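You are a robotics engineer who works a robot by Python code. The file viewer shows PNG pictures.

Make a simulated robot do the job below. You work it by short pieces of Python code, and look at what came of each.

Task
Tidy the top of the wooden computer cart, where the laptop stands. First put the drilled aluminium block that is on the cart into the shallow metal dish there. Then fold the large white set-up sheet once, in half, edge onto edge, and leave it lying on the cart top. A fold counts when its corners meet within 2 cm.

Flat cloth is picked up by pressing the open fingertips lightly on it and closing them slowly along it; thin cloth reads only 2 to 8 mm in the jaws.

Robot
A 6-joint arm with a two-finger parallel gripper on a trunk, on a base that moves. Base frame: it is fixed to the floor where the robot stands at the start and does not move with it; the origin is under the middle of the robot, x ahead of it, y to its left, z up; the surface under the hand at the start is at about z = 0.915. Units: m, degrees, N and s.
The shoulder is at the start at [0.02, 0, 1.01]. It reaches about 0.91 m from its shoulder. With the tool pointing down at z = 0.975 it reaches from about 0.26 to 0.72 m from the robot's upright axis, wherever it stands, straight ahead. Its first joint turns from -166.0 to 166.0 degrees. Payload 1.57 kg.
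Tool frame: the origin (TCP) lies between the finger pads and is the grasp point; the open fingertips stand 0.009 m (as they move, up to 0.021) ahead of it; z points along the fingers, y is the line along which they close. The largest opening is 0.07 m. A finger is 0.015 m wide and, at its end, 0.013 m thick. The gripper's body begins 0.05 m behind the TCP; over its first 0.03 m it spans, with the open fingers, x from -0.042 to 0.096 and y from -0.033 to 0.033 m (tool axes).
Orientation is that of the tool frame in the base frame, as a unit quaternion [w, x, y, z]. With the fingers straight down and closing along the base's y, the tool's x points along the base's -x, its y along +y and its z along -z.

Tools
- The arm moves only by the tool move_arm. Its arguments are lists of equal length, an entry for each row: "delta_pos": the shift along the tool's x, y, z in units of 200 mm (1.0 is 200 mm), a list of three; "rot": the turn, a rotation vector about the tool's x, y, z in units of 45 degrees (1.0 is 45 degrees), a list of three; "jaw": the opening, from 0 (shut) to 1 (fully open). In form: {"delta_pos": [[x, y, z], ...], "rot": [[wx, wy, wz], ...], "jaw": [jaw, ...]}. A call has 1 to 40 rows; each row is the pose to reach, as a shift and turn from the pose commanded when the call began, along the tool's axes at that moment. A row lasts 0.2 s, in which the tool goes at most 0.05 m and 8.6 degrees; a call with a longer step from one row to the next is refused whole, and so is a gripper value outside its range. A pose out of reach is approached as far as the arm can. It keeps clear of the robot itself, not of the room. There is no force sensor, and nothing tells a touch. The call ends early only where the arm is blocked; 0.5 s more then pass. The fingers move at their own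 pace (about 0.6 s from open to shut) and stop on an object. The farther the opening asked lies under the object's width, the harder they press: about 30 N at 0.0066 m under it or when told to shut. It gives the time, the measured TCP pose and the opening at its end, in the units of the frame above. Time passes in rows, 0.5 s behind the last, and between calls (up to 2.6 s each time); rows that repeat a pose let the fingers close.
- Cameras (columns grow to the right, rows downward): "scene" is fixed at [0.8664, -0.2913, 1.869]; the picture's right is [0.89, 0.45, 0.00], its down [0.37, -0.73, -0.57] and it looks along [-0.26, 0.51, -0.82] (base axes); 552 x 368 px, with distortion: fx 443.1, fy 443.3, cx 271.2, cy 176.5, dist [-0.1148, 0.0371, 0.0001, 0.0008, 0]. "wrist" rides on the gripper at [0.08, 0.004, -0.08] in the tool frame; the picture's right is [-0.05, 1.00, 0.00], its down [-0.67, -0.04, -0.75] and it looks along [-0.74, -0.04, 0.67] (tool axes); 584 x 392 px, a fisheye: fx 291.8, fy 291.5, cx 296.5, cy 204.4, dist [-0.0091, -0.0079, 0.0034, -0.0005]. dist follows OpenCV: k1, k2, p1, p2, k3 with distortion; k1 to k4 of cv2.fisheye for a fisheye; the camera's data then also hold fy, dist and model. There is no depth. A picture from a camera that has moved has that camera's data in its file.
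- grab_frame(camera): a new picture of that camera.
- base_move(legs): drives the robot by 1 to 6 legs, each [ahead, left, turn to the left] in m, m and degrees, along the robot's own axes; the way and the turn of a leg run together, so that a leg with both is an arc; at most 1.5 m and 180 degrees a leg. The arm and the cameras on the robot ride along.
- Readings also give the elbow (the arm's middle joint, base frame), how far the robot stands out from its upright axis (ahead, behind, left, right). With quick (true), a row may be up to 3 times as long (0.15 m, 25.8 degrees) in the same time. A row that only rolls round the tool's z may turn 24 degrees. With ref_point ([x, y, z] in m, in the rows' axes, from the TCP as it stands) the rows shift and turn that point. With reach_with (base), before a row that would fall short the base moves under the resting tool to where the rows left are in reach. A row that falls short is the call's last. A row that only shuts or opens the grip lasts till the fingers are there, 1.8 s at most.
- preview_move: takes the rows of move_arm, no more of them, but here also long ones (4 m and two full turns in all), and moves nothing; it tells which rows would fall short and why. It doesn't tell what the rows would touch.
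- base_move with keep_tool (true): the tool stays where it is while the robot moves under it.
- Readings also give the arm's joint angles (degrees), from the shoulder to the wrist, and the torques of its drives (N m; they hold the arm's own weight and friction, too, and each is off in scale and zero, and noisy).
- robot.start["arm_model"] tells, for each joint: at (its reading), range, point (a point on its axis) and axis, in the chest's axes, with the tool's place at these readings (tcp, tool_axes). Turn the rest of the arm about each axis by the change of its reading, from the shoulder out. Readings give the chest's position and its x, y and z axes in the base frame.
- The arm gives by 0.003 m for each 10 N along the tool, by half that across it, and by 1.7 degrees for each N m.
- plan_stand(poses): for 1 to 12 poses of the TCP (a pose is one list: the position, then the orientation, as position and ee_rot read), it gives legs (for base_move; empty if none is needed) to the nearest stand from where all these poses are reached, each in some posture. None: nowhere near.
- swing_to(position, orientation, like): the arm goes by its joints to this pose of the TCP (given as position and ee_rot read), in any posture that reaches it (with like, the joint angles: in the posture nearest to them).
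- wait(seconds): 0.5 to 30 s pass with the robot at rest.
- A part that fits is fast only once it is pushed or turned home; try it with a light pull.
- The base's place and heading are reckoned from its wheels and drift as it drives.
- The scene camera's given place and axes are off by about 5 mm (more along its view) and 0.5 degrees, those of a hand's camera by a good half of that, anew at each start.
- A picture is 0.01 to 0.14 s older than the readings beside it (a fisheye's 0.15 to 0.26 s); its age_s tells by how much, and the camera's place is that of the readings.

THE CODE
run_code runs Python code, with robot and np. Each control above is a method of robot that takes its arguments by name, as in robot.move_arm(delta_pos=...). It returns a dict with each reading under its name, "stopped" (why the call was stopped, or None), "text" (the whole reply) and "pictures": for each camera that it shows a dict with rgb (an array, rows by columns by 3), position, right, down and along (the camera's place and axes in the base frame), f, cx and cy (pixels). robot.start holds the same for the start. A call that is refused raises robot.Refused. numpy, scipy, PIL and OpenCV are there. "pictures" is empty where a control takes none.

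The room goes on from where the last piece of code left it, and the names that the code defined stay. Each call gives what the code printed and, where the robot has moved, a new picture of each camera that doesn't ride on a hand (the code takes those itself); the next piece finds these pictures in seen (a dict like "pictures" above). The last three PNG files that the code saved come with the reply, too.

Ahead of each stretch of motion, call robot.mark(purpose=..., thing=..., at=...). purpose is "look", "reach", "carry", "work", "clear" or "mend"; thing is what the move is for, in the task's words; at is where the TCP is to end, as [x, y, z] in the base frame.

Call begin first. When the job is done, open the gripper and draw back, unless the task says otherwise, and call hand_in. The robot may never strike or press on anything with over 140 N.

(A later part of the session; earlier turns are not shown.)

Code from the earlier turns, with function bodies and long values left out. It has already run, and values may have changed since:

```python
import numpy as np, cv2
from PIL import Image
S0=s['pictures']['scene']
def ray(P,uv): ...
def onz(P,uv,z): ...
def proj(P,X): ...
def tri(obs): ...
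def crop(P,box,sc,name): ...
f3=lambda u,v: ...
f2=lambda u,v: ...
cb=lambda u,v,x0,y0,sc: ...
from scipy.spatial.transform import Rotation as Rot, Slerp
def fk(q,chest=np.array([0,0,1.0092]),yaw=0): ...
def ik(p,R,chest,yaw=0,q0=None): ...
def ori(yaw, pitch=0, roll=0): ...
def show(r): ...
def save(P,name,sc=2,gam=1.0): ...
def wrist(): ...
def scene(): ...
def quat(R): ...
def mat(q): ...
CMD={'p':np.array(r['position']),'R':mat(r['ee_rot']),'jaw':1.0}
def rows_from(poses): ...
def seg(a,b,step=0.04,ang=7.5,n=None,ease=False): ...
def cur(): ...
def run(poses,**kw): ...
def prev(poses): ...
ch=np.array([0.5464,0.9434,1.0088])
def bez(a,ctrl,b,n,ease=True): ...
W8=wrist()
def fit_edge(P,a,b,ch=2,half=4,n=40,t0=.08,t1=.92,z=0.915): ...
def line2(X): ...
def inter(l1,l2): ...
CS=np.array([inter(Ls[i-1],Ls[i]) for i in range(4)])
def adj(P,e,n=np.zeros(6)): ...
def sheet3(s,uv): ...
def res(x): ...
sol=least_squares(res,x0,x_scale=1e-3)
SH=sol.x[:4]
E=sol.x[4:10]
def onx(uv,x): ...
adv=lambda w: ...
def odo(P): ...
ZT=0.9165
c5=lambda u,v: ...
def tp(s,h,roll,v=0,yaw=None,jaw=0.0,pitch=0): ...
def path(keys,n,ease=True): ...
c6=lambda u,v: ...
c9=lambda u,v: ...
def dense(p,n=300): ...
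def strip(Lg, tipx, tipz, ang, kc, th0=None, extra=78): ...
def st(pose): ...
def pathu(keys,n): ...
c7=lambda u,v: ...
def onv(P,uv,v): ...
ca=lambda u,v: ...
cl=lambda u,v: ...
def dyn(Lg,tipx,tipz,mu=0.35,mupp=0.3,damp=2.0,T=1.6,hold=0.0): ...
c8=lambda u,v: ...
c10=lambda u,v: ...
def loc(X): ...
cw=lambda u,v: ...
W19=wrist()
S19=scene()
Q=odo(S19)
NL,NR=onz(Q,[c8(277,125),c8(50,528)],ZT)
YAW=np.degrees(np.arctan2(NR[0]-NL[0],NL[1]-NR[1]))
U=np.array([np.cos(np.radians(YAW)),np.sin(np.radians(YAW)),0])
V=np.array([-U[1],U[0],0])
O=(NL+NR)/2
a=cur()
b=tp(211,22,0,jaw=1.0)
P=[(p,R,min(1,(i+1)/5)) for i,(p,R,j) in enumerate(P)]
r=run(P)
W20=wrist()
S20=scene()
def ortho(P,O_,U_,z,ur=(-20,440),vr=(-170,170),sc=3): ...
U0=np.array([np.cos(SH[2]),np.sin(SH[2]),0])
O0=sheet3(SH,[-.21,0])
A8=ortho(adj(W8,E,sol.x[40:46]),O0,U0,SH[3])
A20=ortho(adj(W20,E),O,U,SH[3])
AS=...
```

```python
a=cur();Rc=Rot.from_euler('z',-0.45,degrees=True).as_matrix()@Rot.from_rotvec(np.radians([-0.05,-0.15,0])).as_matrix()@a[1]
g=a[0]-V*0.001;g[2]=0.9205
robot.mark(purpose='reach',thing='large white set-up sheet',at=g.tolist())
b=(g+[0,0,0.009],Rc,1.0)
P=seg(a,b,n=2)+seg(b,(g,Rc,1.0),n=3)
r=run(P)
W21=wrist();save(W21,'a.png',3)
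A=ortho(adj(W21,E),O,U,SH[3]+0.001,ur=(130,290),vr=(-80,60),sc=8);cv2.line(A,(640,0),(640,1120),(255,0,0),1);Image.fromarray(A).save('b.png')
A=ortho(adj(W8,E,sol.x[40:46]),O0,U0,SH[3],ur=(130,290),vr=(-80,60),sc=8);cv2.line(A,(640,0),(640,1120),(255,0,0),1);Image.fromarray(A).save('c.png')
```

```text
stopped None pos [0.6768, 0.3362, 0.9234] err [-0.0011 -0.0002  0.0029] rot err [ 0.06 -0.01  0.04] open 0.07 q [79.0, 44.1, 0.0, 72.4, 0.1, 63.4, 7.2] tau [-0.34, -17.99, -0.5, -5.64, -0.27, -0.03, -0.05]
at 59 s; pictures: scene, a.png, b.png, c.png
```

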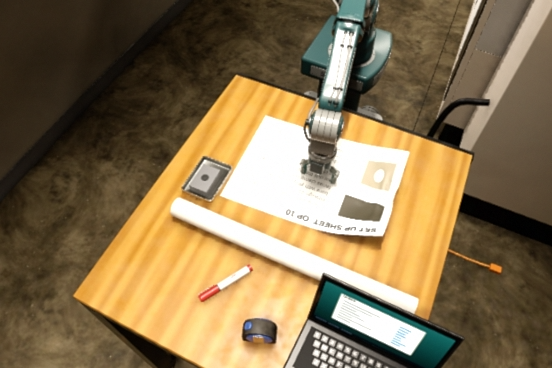

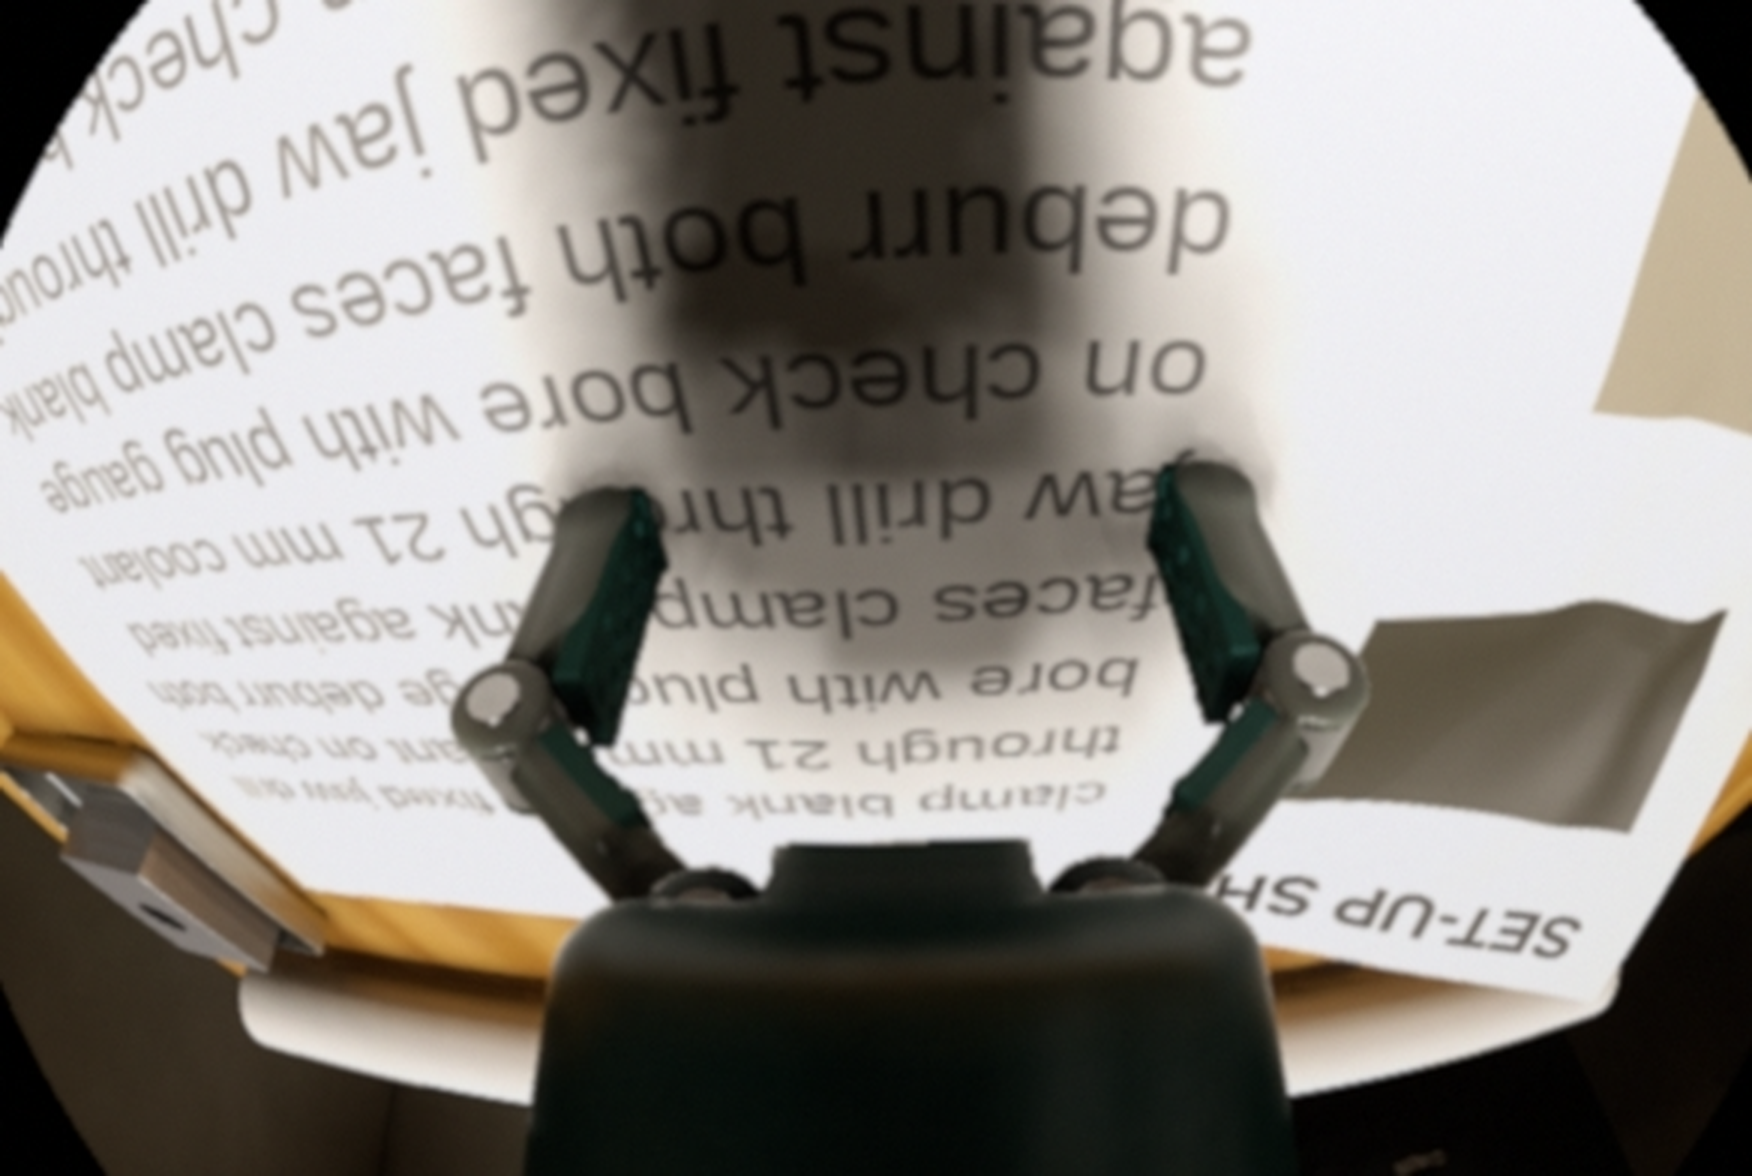

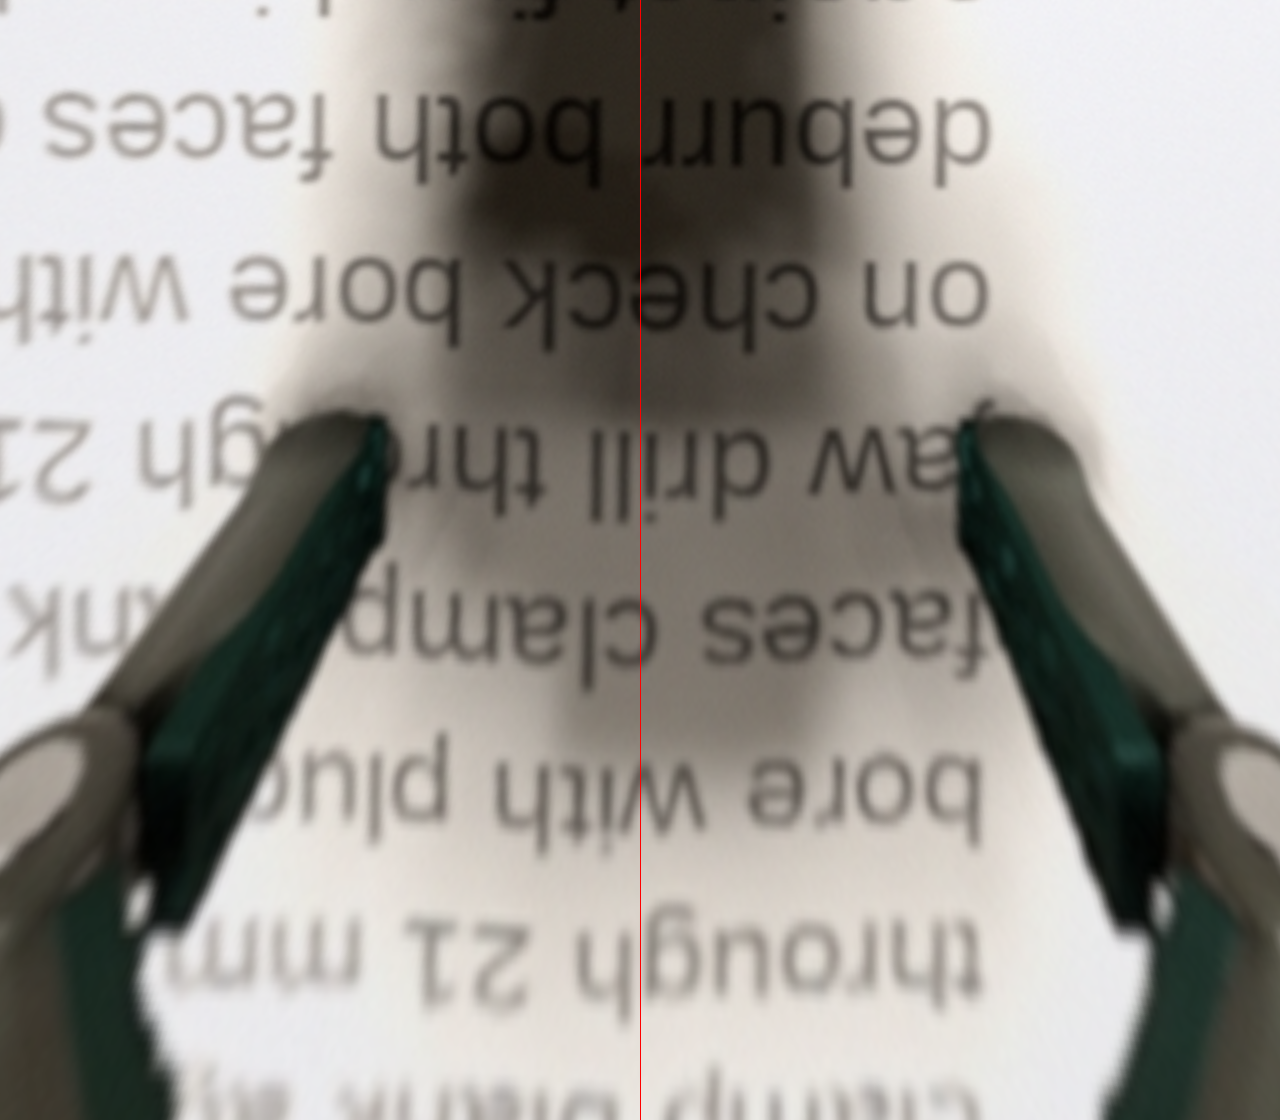

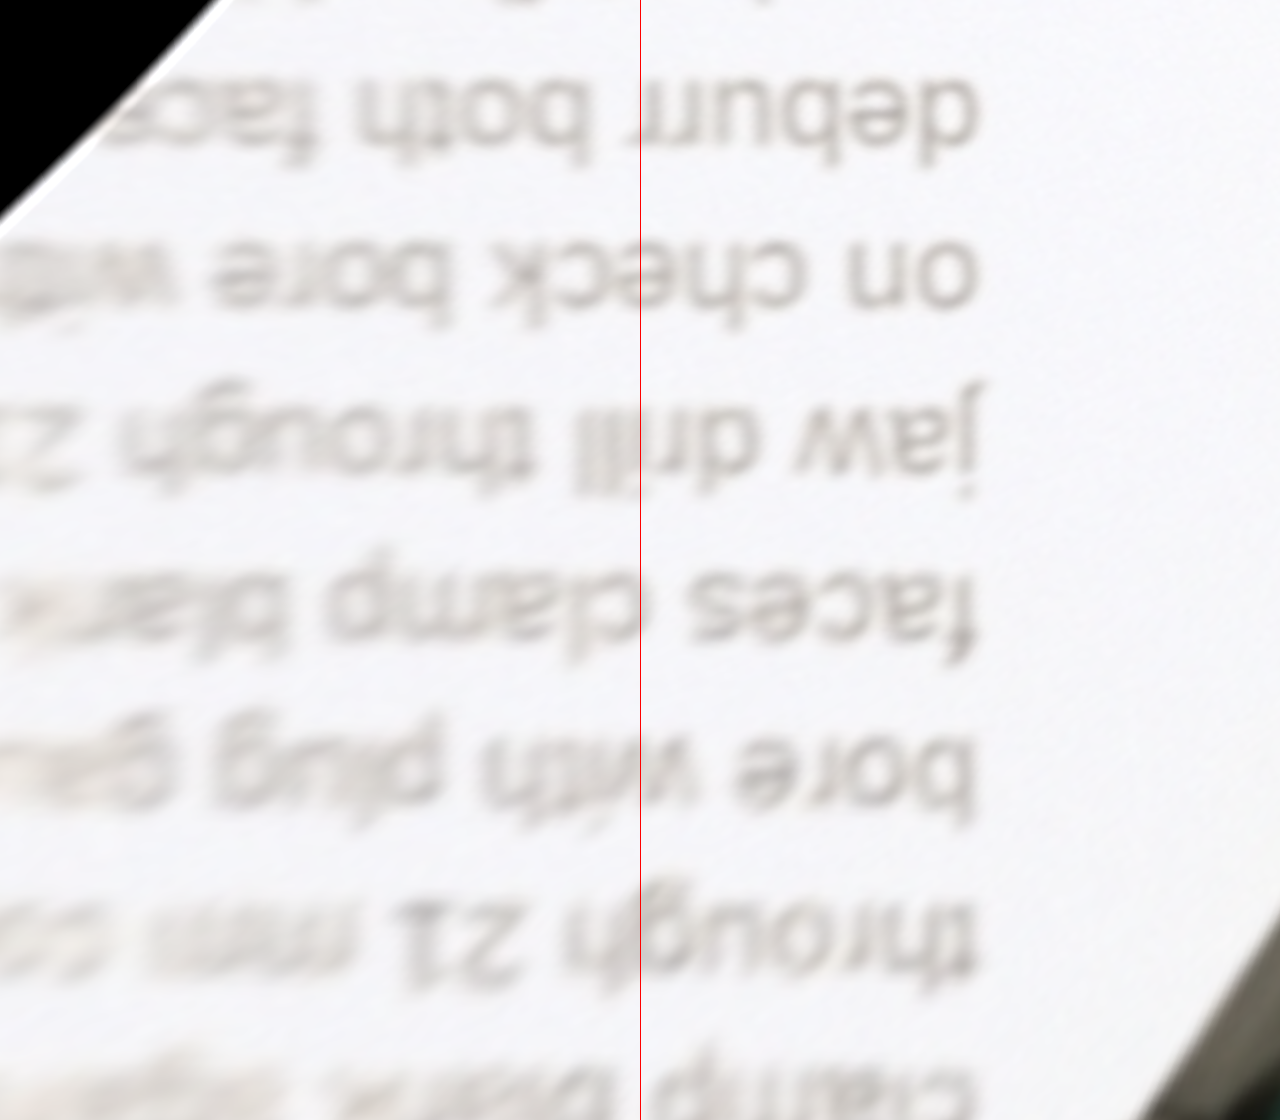

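```python
g2=g-U*0.0028
robot.mark(purpose='work',thing='large white set-up sheet',at=(g2+[0,0,0.0115]).tolist())
P=[(g+[0,0,0.007],Rc,1.0),(g2+[0,0,0.008],Rc,1.0),(g2+[0,0,0.004],Rc,1.0),(g2,Rc,1.0),(g2,Rc,1.0)]
ws=list(np.arange(0.065,0.029,-0.005));wp=0.07
for w in ws:
    wl=0.4*w+0.6*wp
    P.append((g2+[0,0,adv(wl)-adv(0.07)],Rc,w/0.07));wp=w
P.append((g2+[0,0,adv(wp)-adv(0.07)],Rc,wp/0.07))
r=run(P)
W22=wrist();save(W22,'a.png',3)
S22=scene();crop(S22,(210,90,490,290),5,'b.png')
```

```text
stopped None pos [0.6757, 0.3357, 0.9353] err [ 0.0006 -0.0005  0.0038] rot err [-0.11  0.14 -0.28] open 0.0285 q [79.2, 43.4, 0.0, 71.8, -0.1, 64.6, 7.3] tau [-0.71, -17.06, -0.5, -4.41, 0.26, 0.12, -0.1]
at 62 s; pictures: scene, a.png, b.png
```

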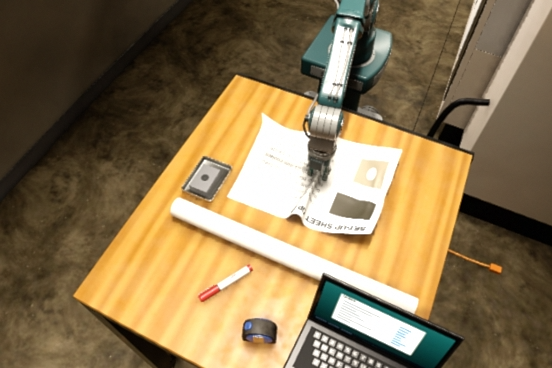

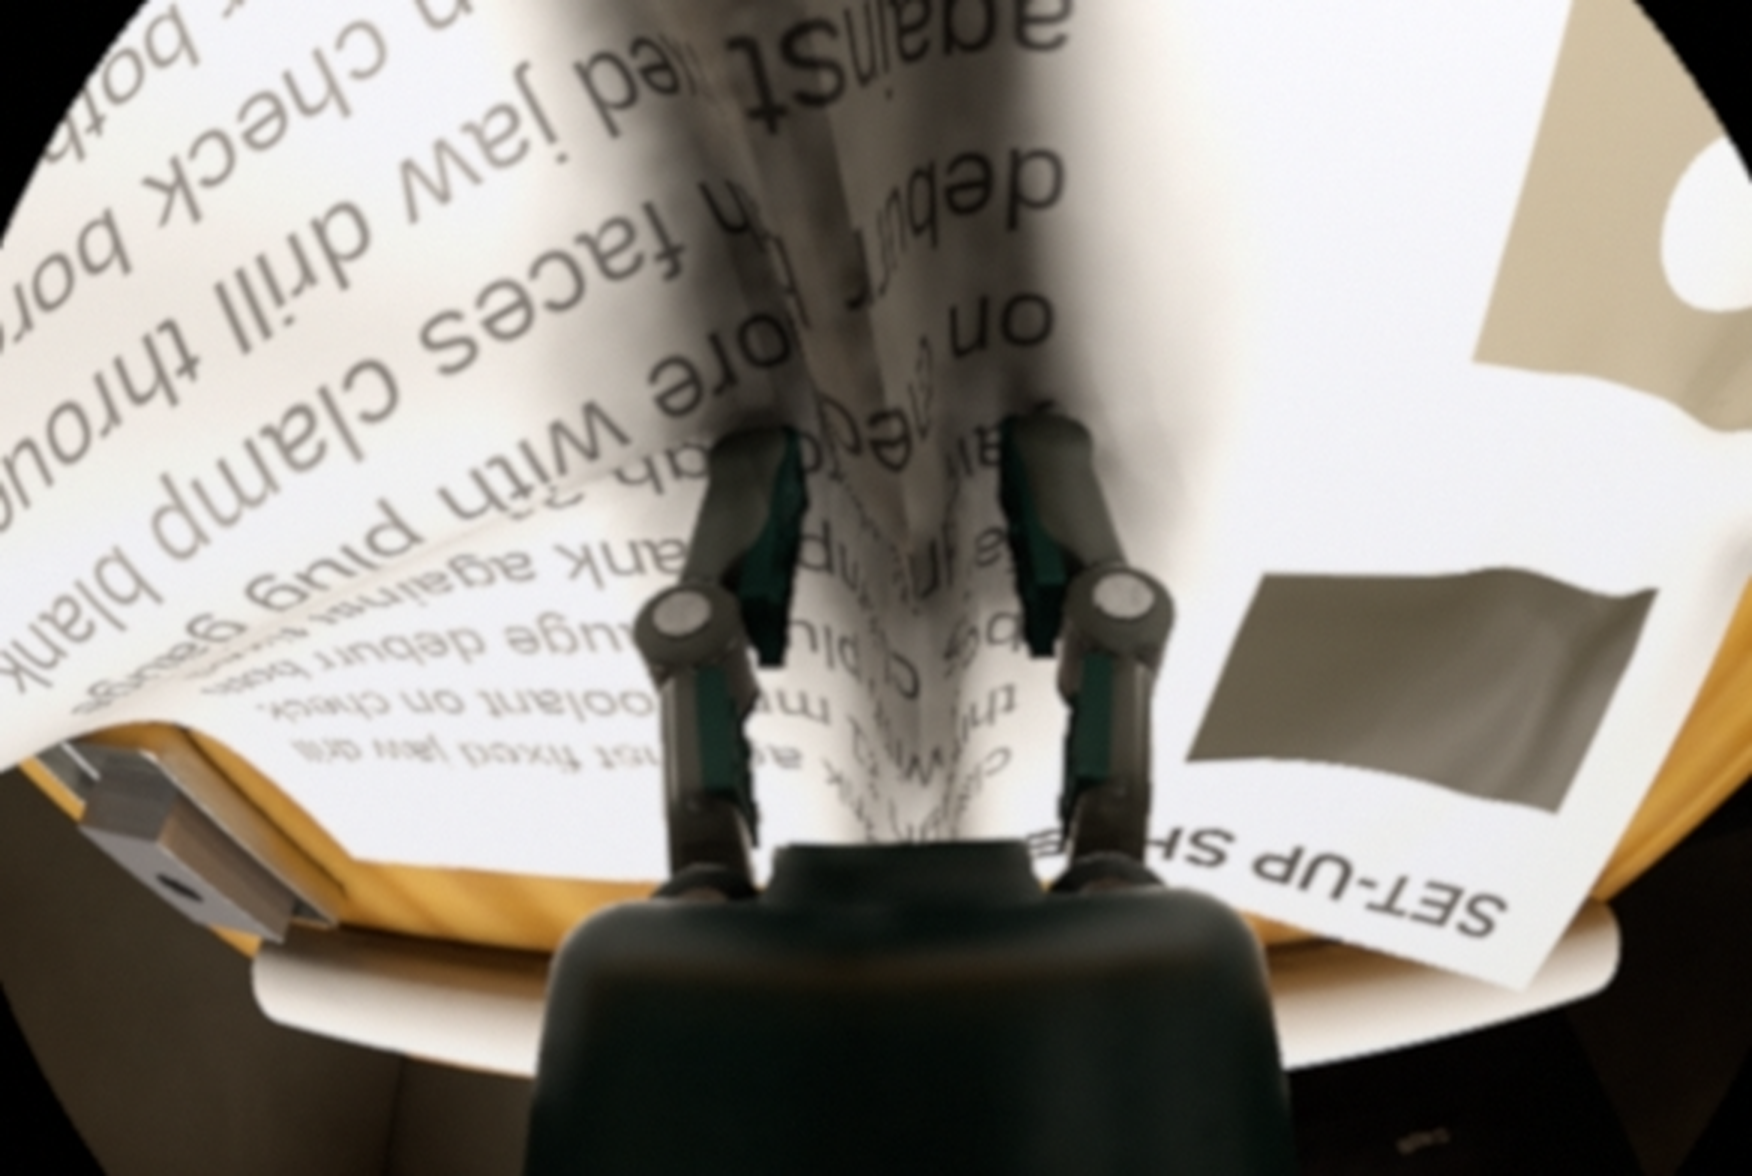

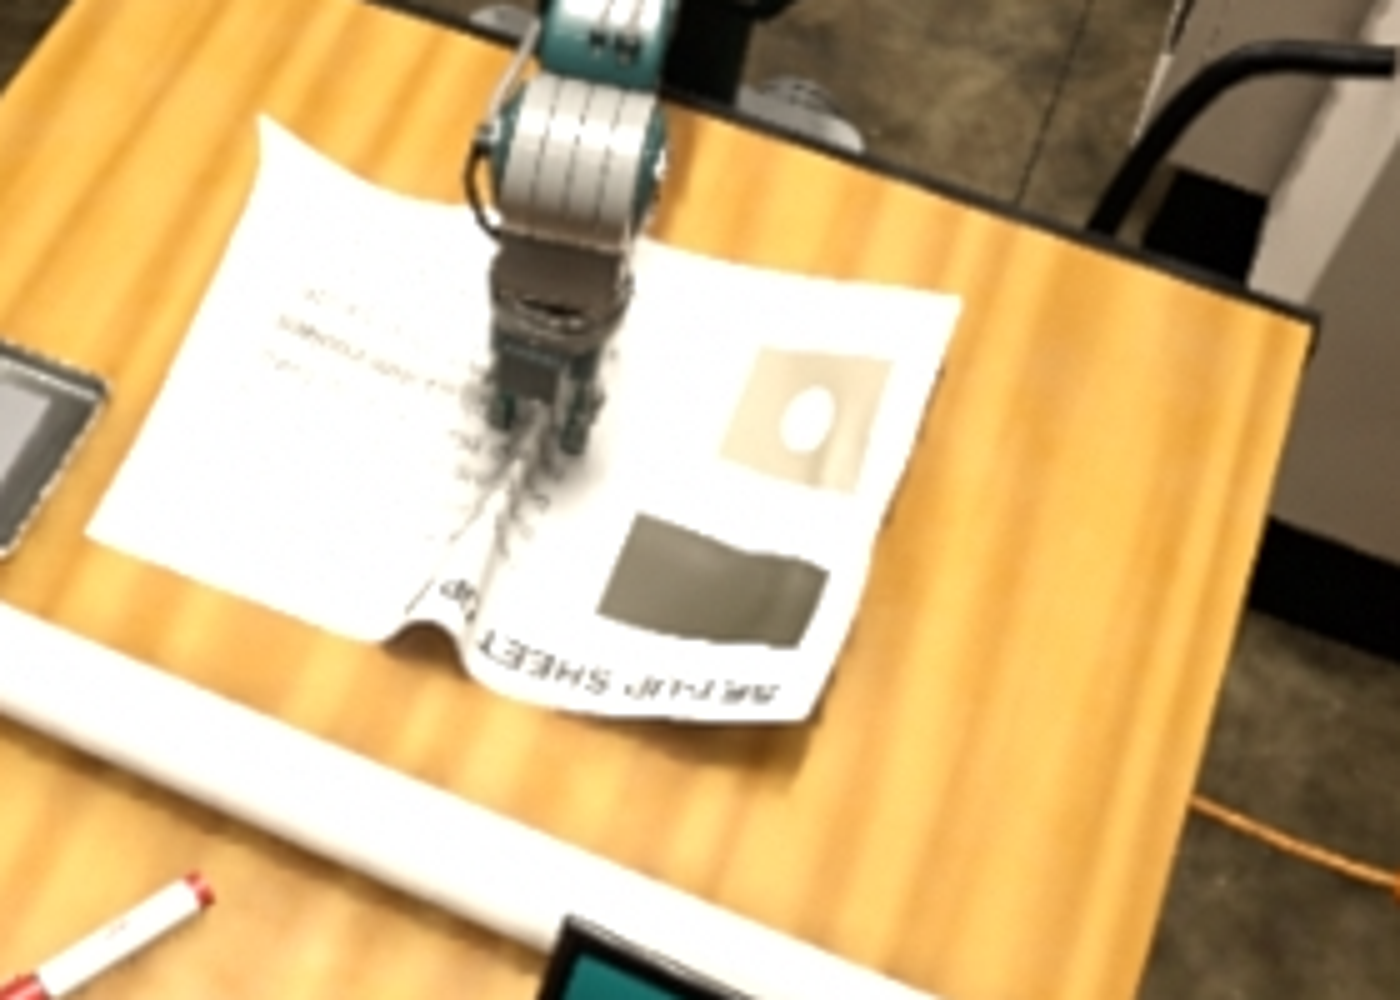

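```python
P=[];wp=0.03
for w in [0.024,0.019,0.014,0.009,0.004,0,0,0]:
    wl=0.4*w+0.6*wp
    P.append((g2+[0,0,adv(wl)-adv(0.07)+0.001*(0.03-wl)/0.03],Rc,w/0.07));wp=w
r=run(P)
W23=wrist();save(W23,'a.png',3)
S23=scene();crop(S23,(210,90,490,290),5,'b.png')
```

```text
stopped None pos [0.676, 0.3357, 0.9355] err [ 0.0009 -0.0005  0.0026] rot err [-0.18 -0.26 -0.44] open 0.0015 q [79.3, 43.3, 0.0, 72.1, 0.3, 64.4, 7.2] tau [0.03, -19.14, -0.52, -5.5, -0.06, 0.25, -0.06]
at 65 s; pictures: scene, a.png, b.png
```

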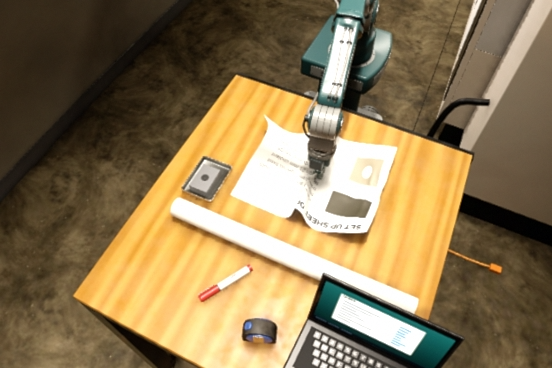

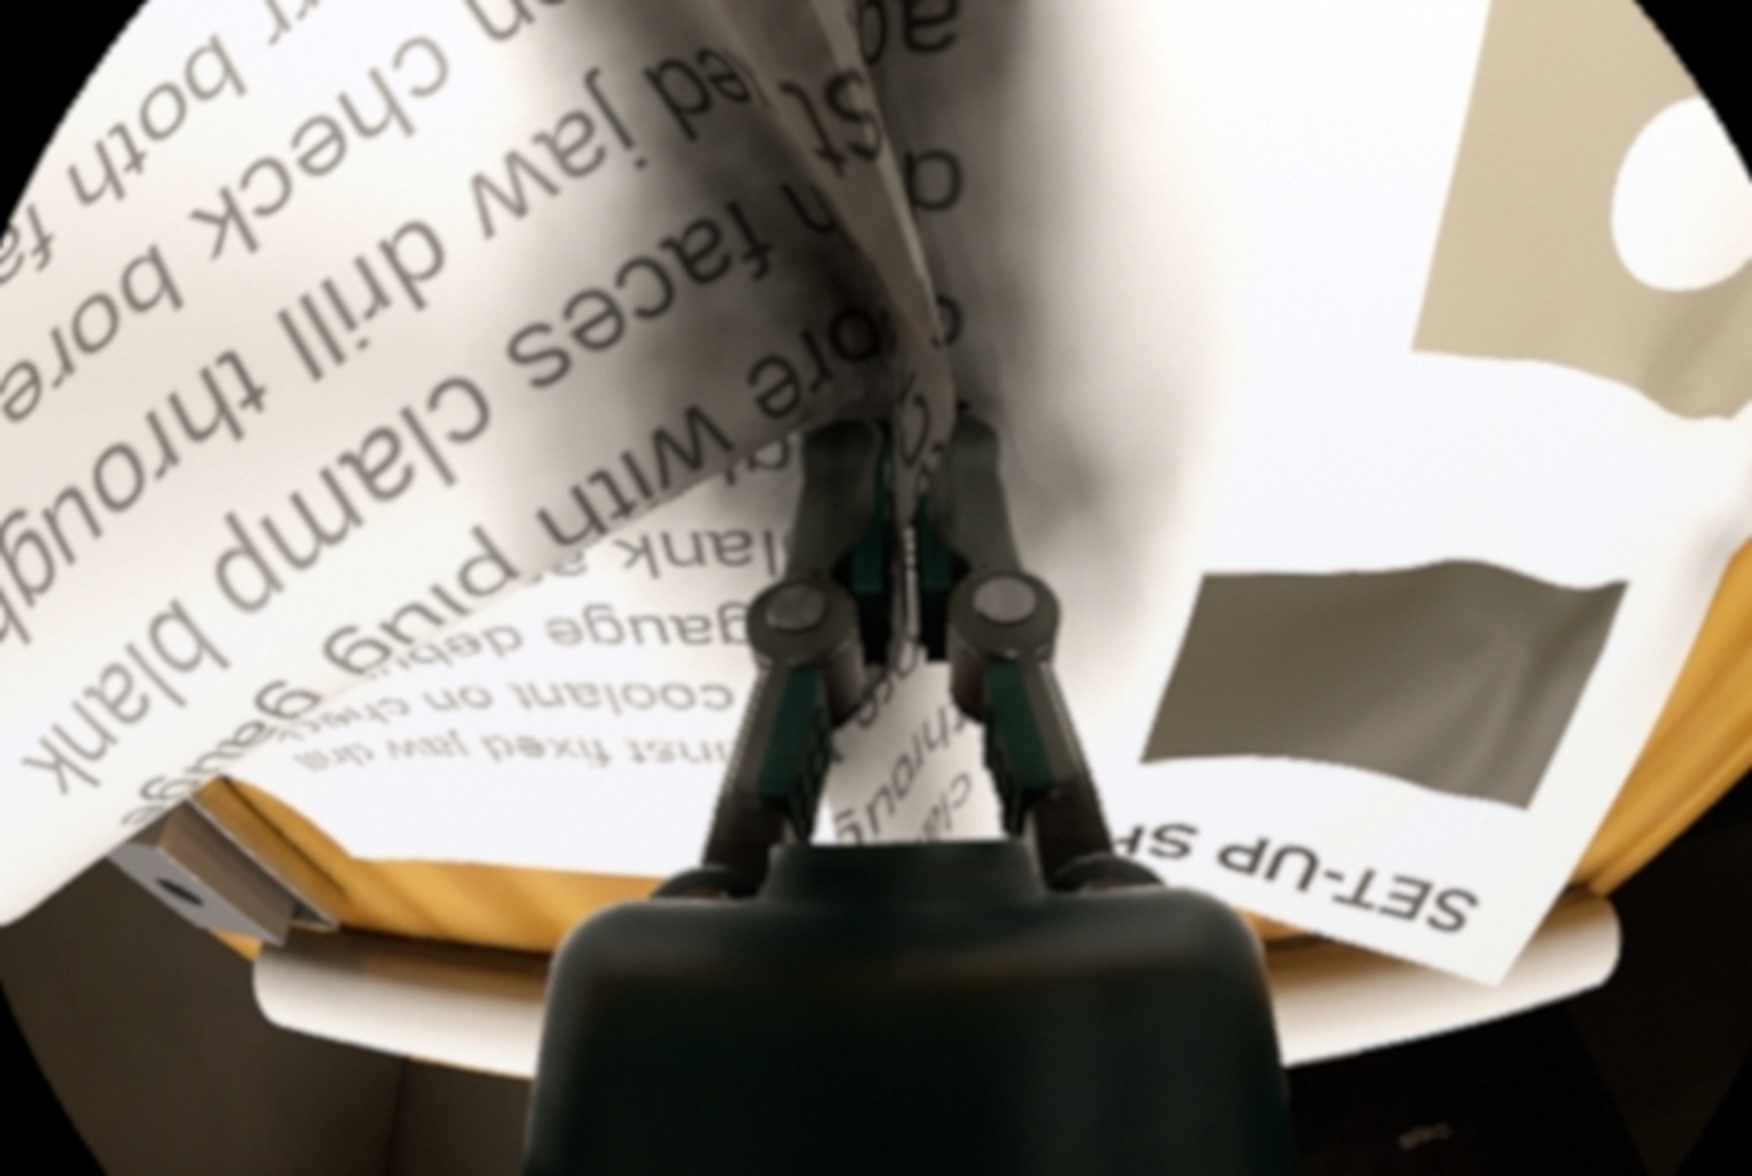

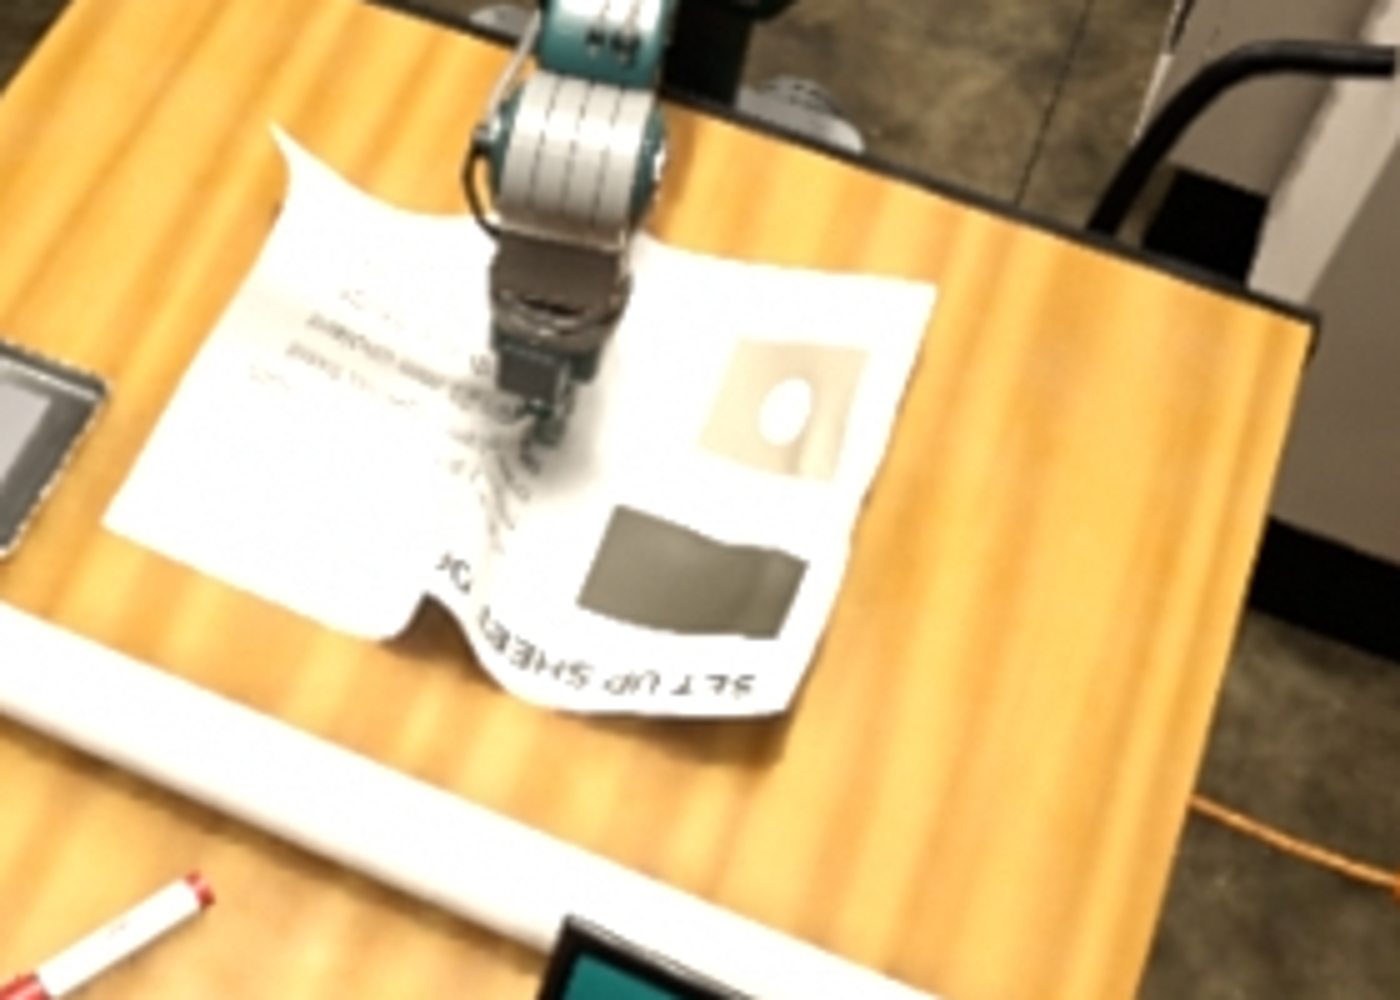

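```python
YAW=3.4;U=np.array([np.cos(np.radians(YAW)),np.sin(np.radians(YAW)),0]);V=np.array([-U[1],U[0],0])
ZT=0.9150;O=np.array([CMD['p'][0],CMD['p'][1],ZT])-U*0.21
s0,h0,v0=st(cur());print(s0,h0,v0)
a=cur();b=tp(210,195,0,v=25)
P=seg(a,b,n=12,ease=True)
print(ik(b[0],b[1],ch))
robot.mark(purpose='work',thing='large white set-up sheet',at=b[0].tolist())
prev(P)
r=run(P)
W24=wrist();save(W24,'a.png',2)
S24=scene();crop(S24,(210,40,450,270),5,'b.png')
```

```text
210.05234649893157 -2.5984645994763245 -0.02145280149857729
(array([79.5, 33.8,  0. , 57.1, -0.1, 89.1,  7.1]), 0.0)
every row is in reach
stopped None pos [0.6755, 0.3619, 1.131] err [0.0018 0.0007 0.0005] rot err [-0.07 -0.41 -0.48] open 0.0015 q [78.8, 33.6, 0.0, 57.2, 0.3, 89.1, 7.7] tau [-0.32, -21.92, -0.44, -8.52, 0.01, 0.11, -0.06]
at 69 s; pictures: scene, a.png, b.png
```

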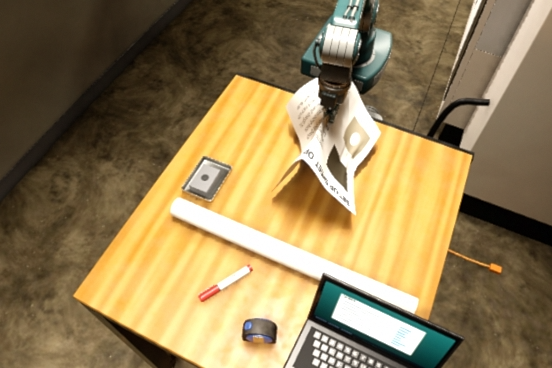

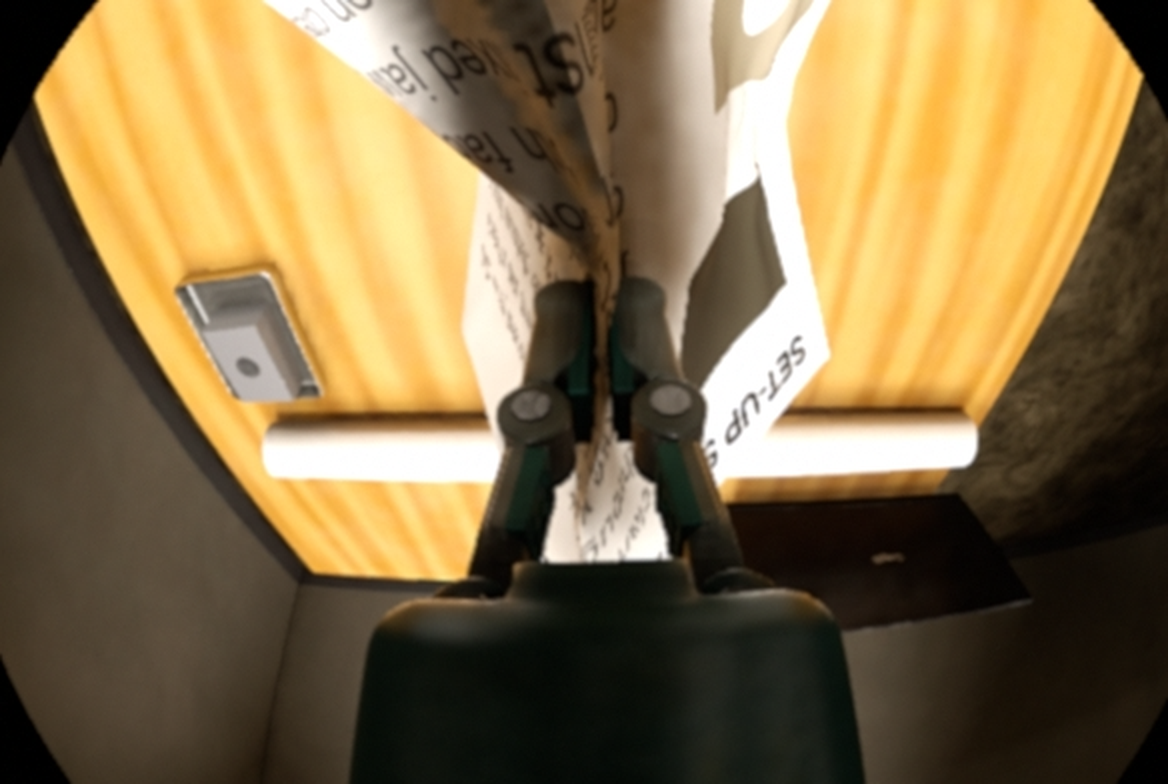

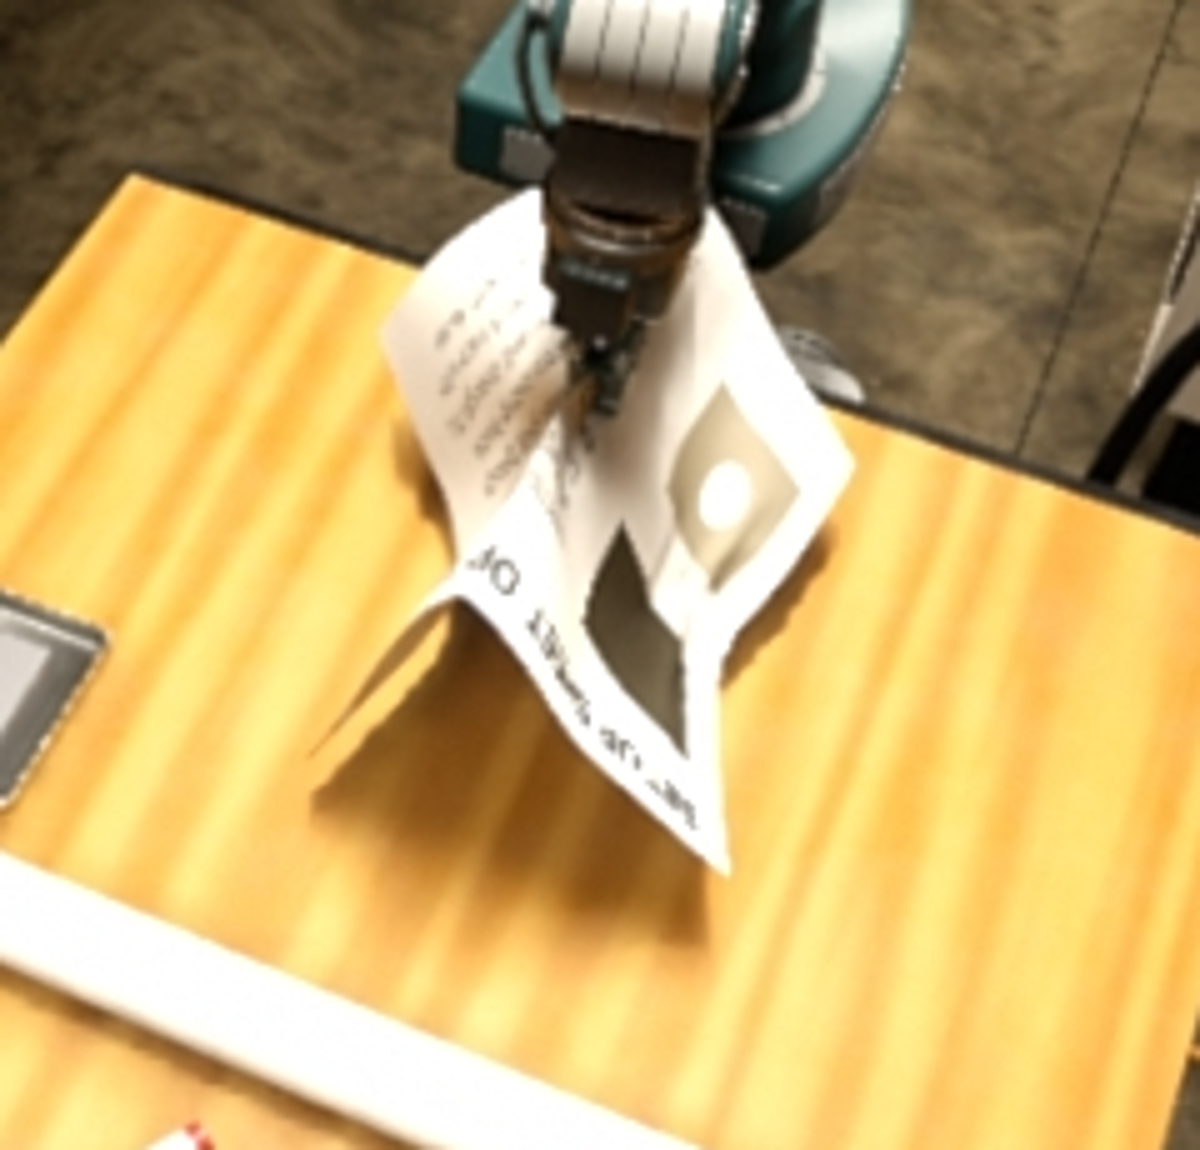

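```python
Q=odo(S24);Wq=adj(W24,E);cc=lambda u,v:cb(u,v,210,40,5)
for nm,a_,b_ in [('FR',(729,877),(830,355)),('NR',(312,755),(462,325)),('darkFR',(688,760),(785,282)),('darkFL',(684,640),(760,177)),('beigeFR',(712,595),(768,75)),('beigeNR',(668,480),(716,112))]:
    x,e=tri([(Q,cc(*a_)),(Wq,f2(*b_))]);print(nm,loc(x),e)
print('ridge right end',onv(Q,cc(460,590),-123),' FL',onv(Q,cc(856,462),170),' NL',onv(Q,cc(381,335),170),onv(Q,cc(381,335),140))
for s,h,ro in [(220,205,30),(230,200,60),(240,190,75),(240,180,90),(270,120,80),(300,60,70),(320,30,65),(350,60,55)]:
    p,R,_=tp(s,h,ro,v=35);print(s,h,ro,p,ik(p,R,ch,q0=[70,40,0,70,-ro,80,20]))
```

```text
FR [[ 340. -112.   64.]] [0.0012, 0.0012]
NR [[ 127. -104.   32.]] [0.0012, 0.0012]
darkFR [[303. -58.  66.]] [0.0011, 0.0011]
darkFL [[281.   3.  74.]] [0.0008, 0.0008]
beigeFR [[285.  45.  61.]] [0.0009, 0.0009]
beigeNR [[251.  51. 129.]] [0.0008, 0.0008]
ridge right end [[202.1625 227.4411]]  FL [[331.5041  51.9015]]  NL [[56.6855 37.652 ]] [[67.5934 70.9015]]
220 205 30 [0.6933 0.3724 1.1378] (array([ 68.4,  37. ,   0. ,  54.7, -28.7,  97.5,  16.7]), 0.0)
230 200 60 [0.7108 0.3734 1.1253] (array([ 61. ,  44.5,   0. ,  54.9, -54.7, 106.7,  21.7]), 0.0)
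240 190 75 [0.7228 0.3741 1.1103] (array([ 58.5,  49.2,   0. ,  56.1, -66.6, 111.7,  23.7]), 0.0)
240 180 90 [0.7235 0.3742 1.095 ] (array([ 57.9,  52.2,   0. ,  60.8, -78. , 115. ,  25.9]), 3.9)
270 120 80 [0.7531 0.3759 1.0386] (array([ 56. ,  57.4,   0. ,  55.1, -67.5, 113.5,  29.9]), 0.0)
300 60 70 [0.7821 0.3777 0.982 ] (array([ 54.5,  61.5,   0. ,  51.1, -57.5, 109.3,  34. ]), 0.0)
320 30 65 [0.8014 0.3788 0.9537] (array([ 53.6,  64.1,   0. ,  47.9, -52.8, 107.4,  35.5]), 0.0)
350 60 55 [0.8296 0.3805 0.9868] (array([ 52.8,  62.2,   0. ,  41.6, -45.7, 107.8,  32.1]), 0.0)
at 69 s; pictures: none, as the robot has not moved
```

```python
CMD['p']=CMD['p']+np.array([0.001,0.0003,0.0003]);CMD['R']=Rot.from_rotvec(np.radians([-0.1,-0.25,-0.35])).as_matrix()@CMD['R']
s0,h0,v0=st(cur())
K=pathu([(s0,h0,0,v0),(222,200,26,33),(238,192,52,42),(252,172,76,48)],13)
P=[tp(s,h,ro,v=v) for s,h,ro,v in K]
robot.mark(purpose='work',thing='large white set-up sheet',at=tp(315,28,65,v=48)[0].tolist())
prev(P)
r=run(P)
W25=wrist();save(W25,'a.png',2)
S25=scene();crop(S25,(210,40,450,270),5,'b.png')
```

```text
every row is in reach
stopped None pos [0.7338, 0.388, 1.0895] err [-0.0003  0.0002 -0.0025] rot err [0.19 0.27 0.15] open 0.0015 q [56.5, 48.6, 0.0, 60.7, -65.7, 111.9, 27.6] tau [0.2, -25.05, -0.53, -7.75, -1.12, 0.77, -0.04]
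at 72 s; pictures: scene, a.png, b.png
```

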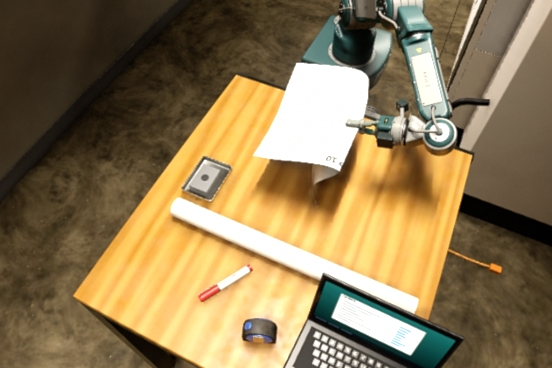

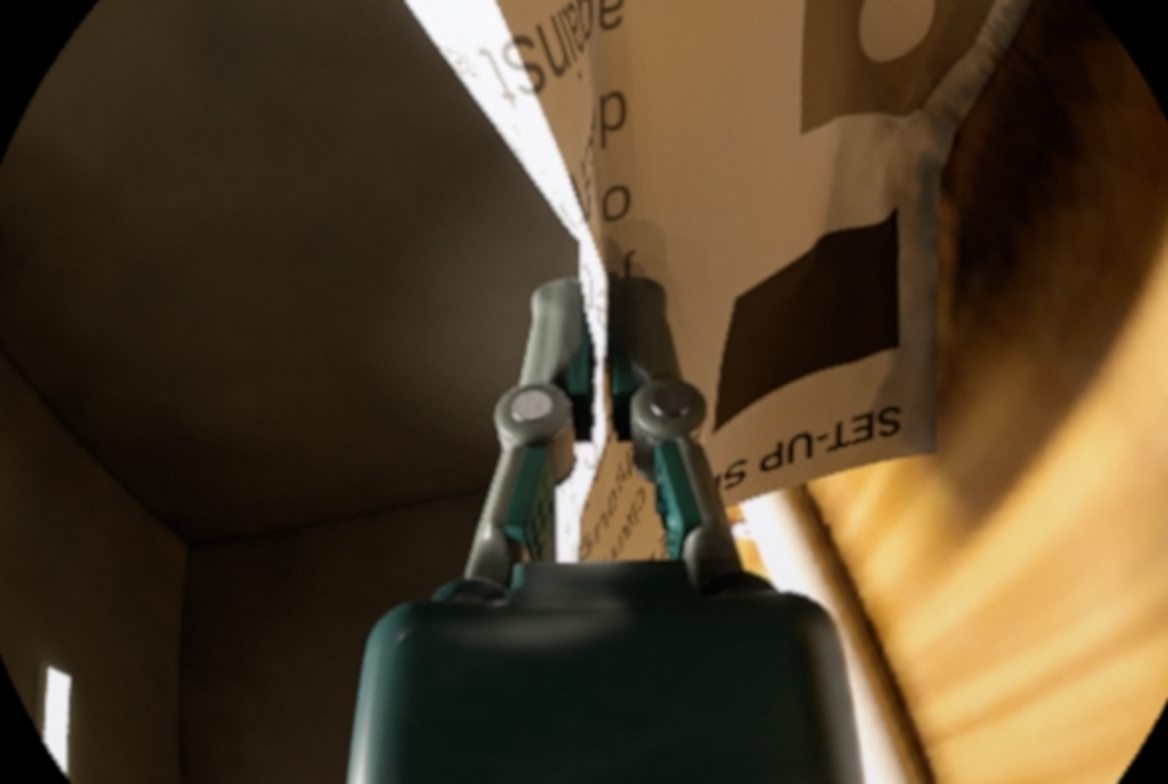

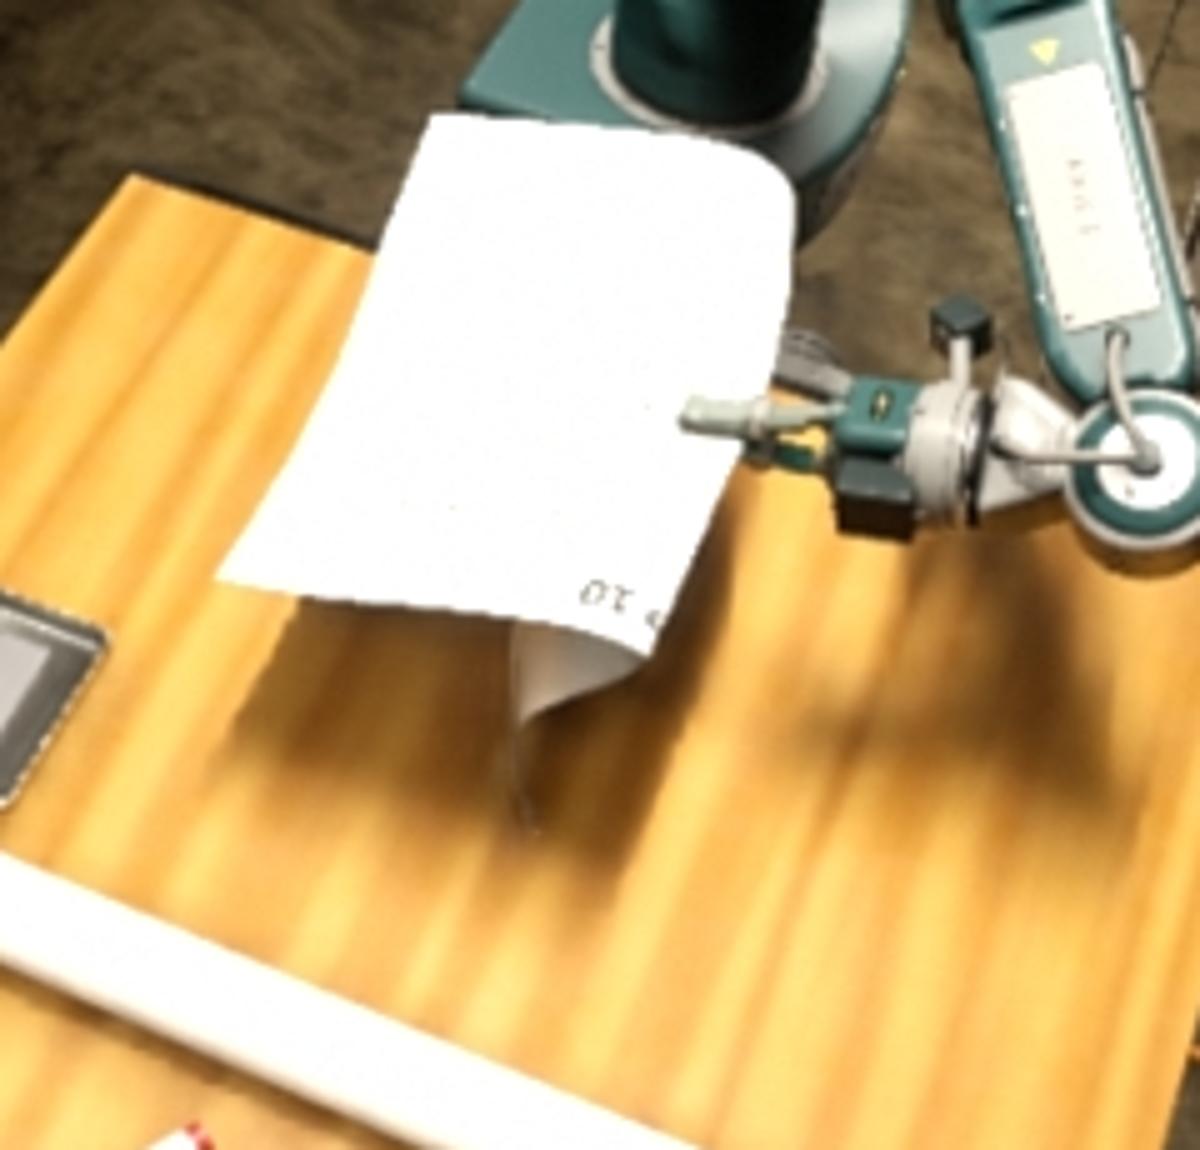

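```python
Q=odo(S25);Wq=adj(W25,E)
x,e=tri([(Q,cc(537,835)),(Wq,f2(935,453))]);print('FR',loc(x),e)
print('right edge',onv(Q,[cc(650,657),cc(580,693),cc(528,722),cc(515,760),cc(525,810),cc(537,835)],-98).round(0).tolist())
print('top right edge',onv(Q,[cc(650,657),cc(560,623),cc(400,603),cc(214,579)],-98).round(0).tolist())
print('top left edge',onv(Q,[cc(795,200),cc(740,145),cc(600,125),cc(431,114)],194).round(0).tolist())
for nm,uv,v in [('FR',(935,453),-98),('darkFR',(897,346),-40),('darkFL',(897,210),24),('darkNL',(736,297),24),('darkNR',(715,430),-40),('beigeNR',(802,133),73),('beigeFR',(922,108),73),('edge mid',(940,180),48)]:
    print(nm,onv(Wq,f2(*uv),v).round(0))
```

```text
FR [[241. -84.  -2.]] [0.0026, 0.0026]
right edge [[281.0, 190.0], [254.0, 148.0], [233.0, 113.0], [229.0, 79.0], [238.0, 39.0], [246.0, 21.0]]
top right edge [[281.0, 190.0], [241.0, 193.0], [168.0, 170.0], [77.0, 142.0]]
top left edge [[265.0, 196.0], [232.0, 221.0], [161.0, 209.0], [71.0, 186.0]]
FR [[230. -15.]]
darkFR [[201.  17.]]
darkFL [[184.  26.]]
darkNL [[224. 121.]]
darkNR [[223. 121.]]
beigeNR [[215. 101.]]
beigeFR [[190.  32.]]
edge mid [[201.  25.]]
at 72 s; pictures: none, as the robot has not moved
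```

```python
s0,h0,v0=st(cur())
K=pathu([(s0,h0,76,v0,0),(292,154,76,52,-3),(322,126,75,56,-5),(330,92,72,58,-5),(328,58,69,58,-4),(326,30,66,58,-3)],15)
P=[tp(s,h,ro,v=v,pitch=pt) for s,h,ro,v,pt in K]
q=r['joint angles']
for p,R,_ in P[::2]:
    q,e=ik(p,R,ch,q0=q);print(q,e)
prev(P)
```

```text
[ 55.6  49.8   0.   59.4 -65.4 112.1  28.1] 0.0
[ 53.3  51.5   0.   58.2 -65.  112.2  29.3] 0.0
[ 51.3  53.5   0.   57.2 -64.  111.8  31. ] 0.0
[ 50.4  55.1   0.   56.9 -62.2 111.   33. ] 0.0
[ 50.3  56.1   0.   57.5 -59.6 109.1  35.5] 0.0
[ 50.6  57.2   0.   58.1 -57.3 107.2  37.6] 0.0
[ 51.   58.2   0.   58.5 -55.1 105.5  39.3] 0.0
[ 51.5  59.    0.   58.8 -53.1 103.8  40.7] 0.0
every row is in reach
at 72 s; pictures: scene
```

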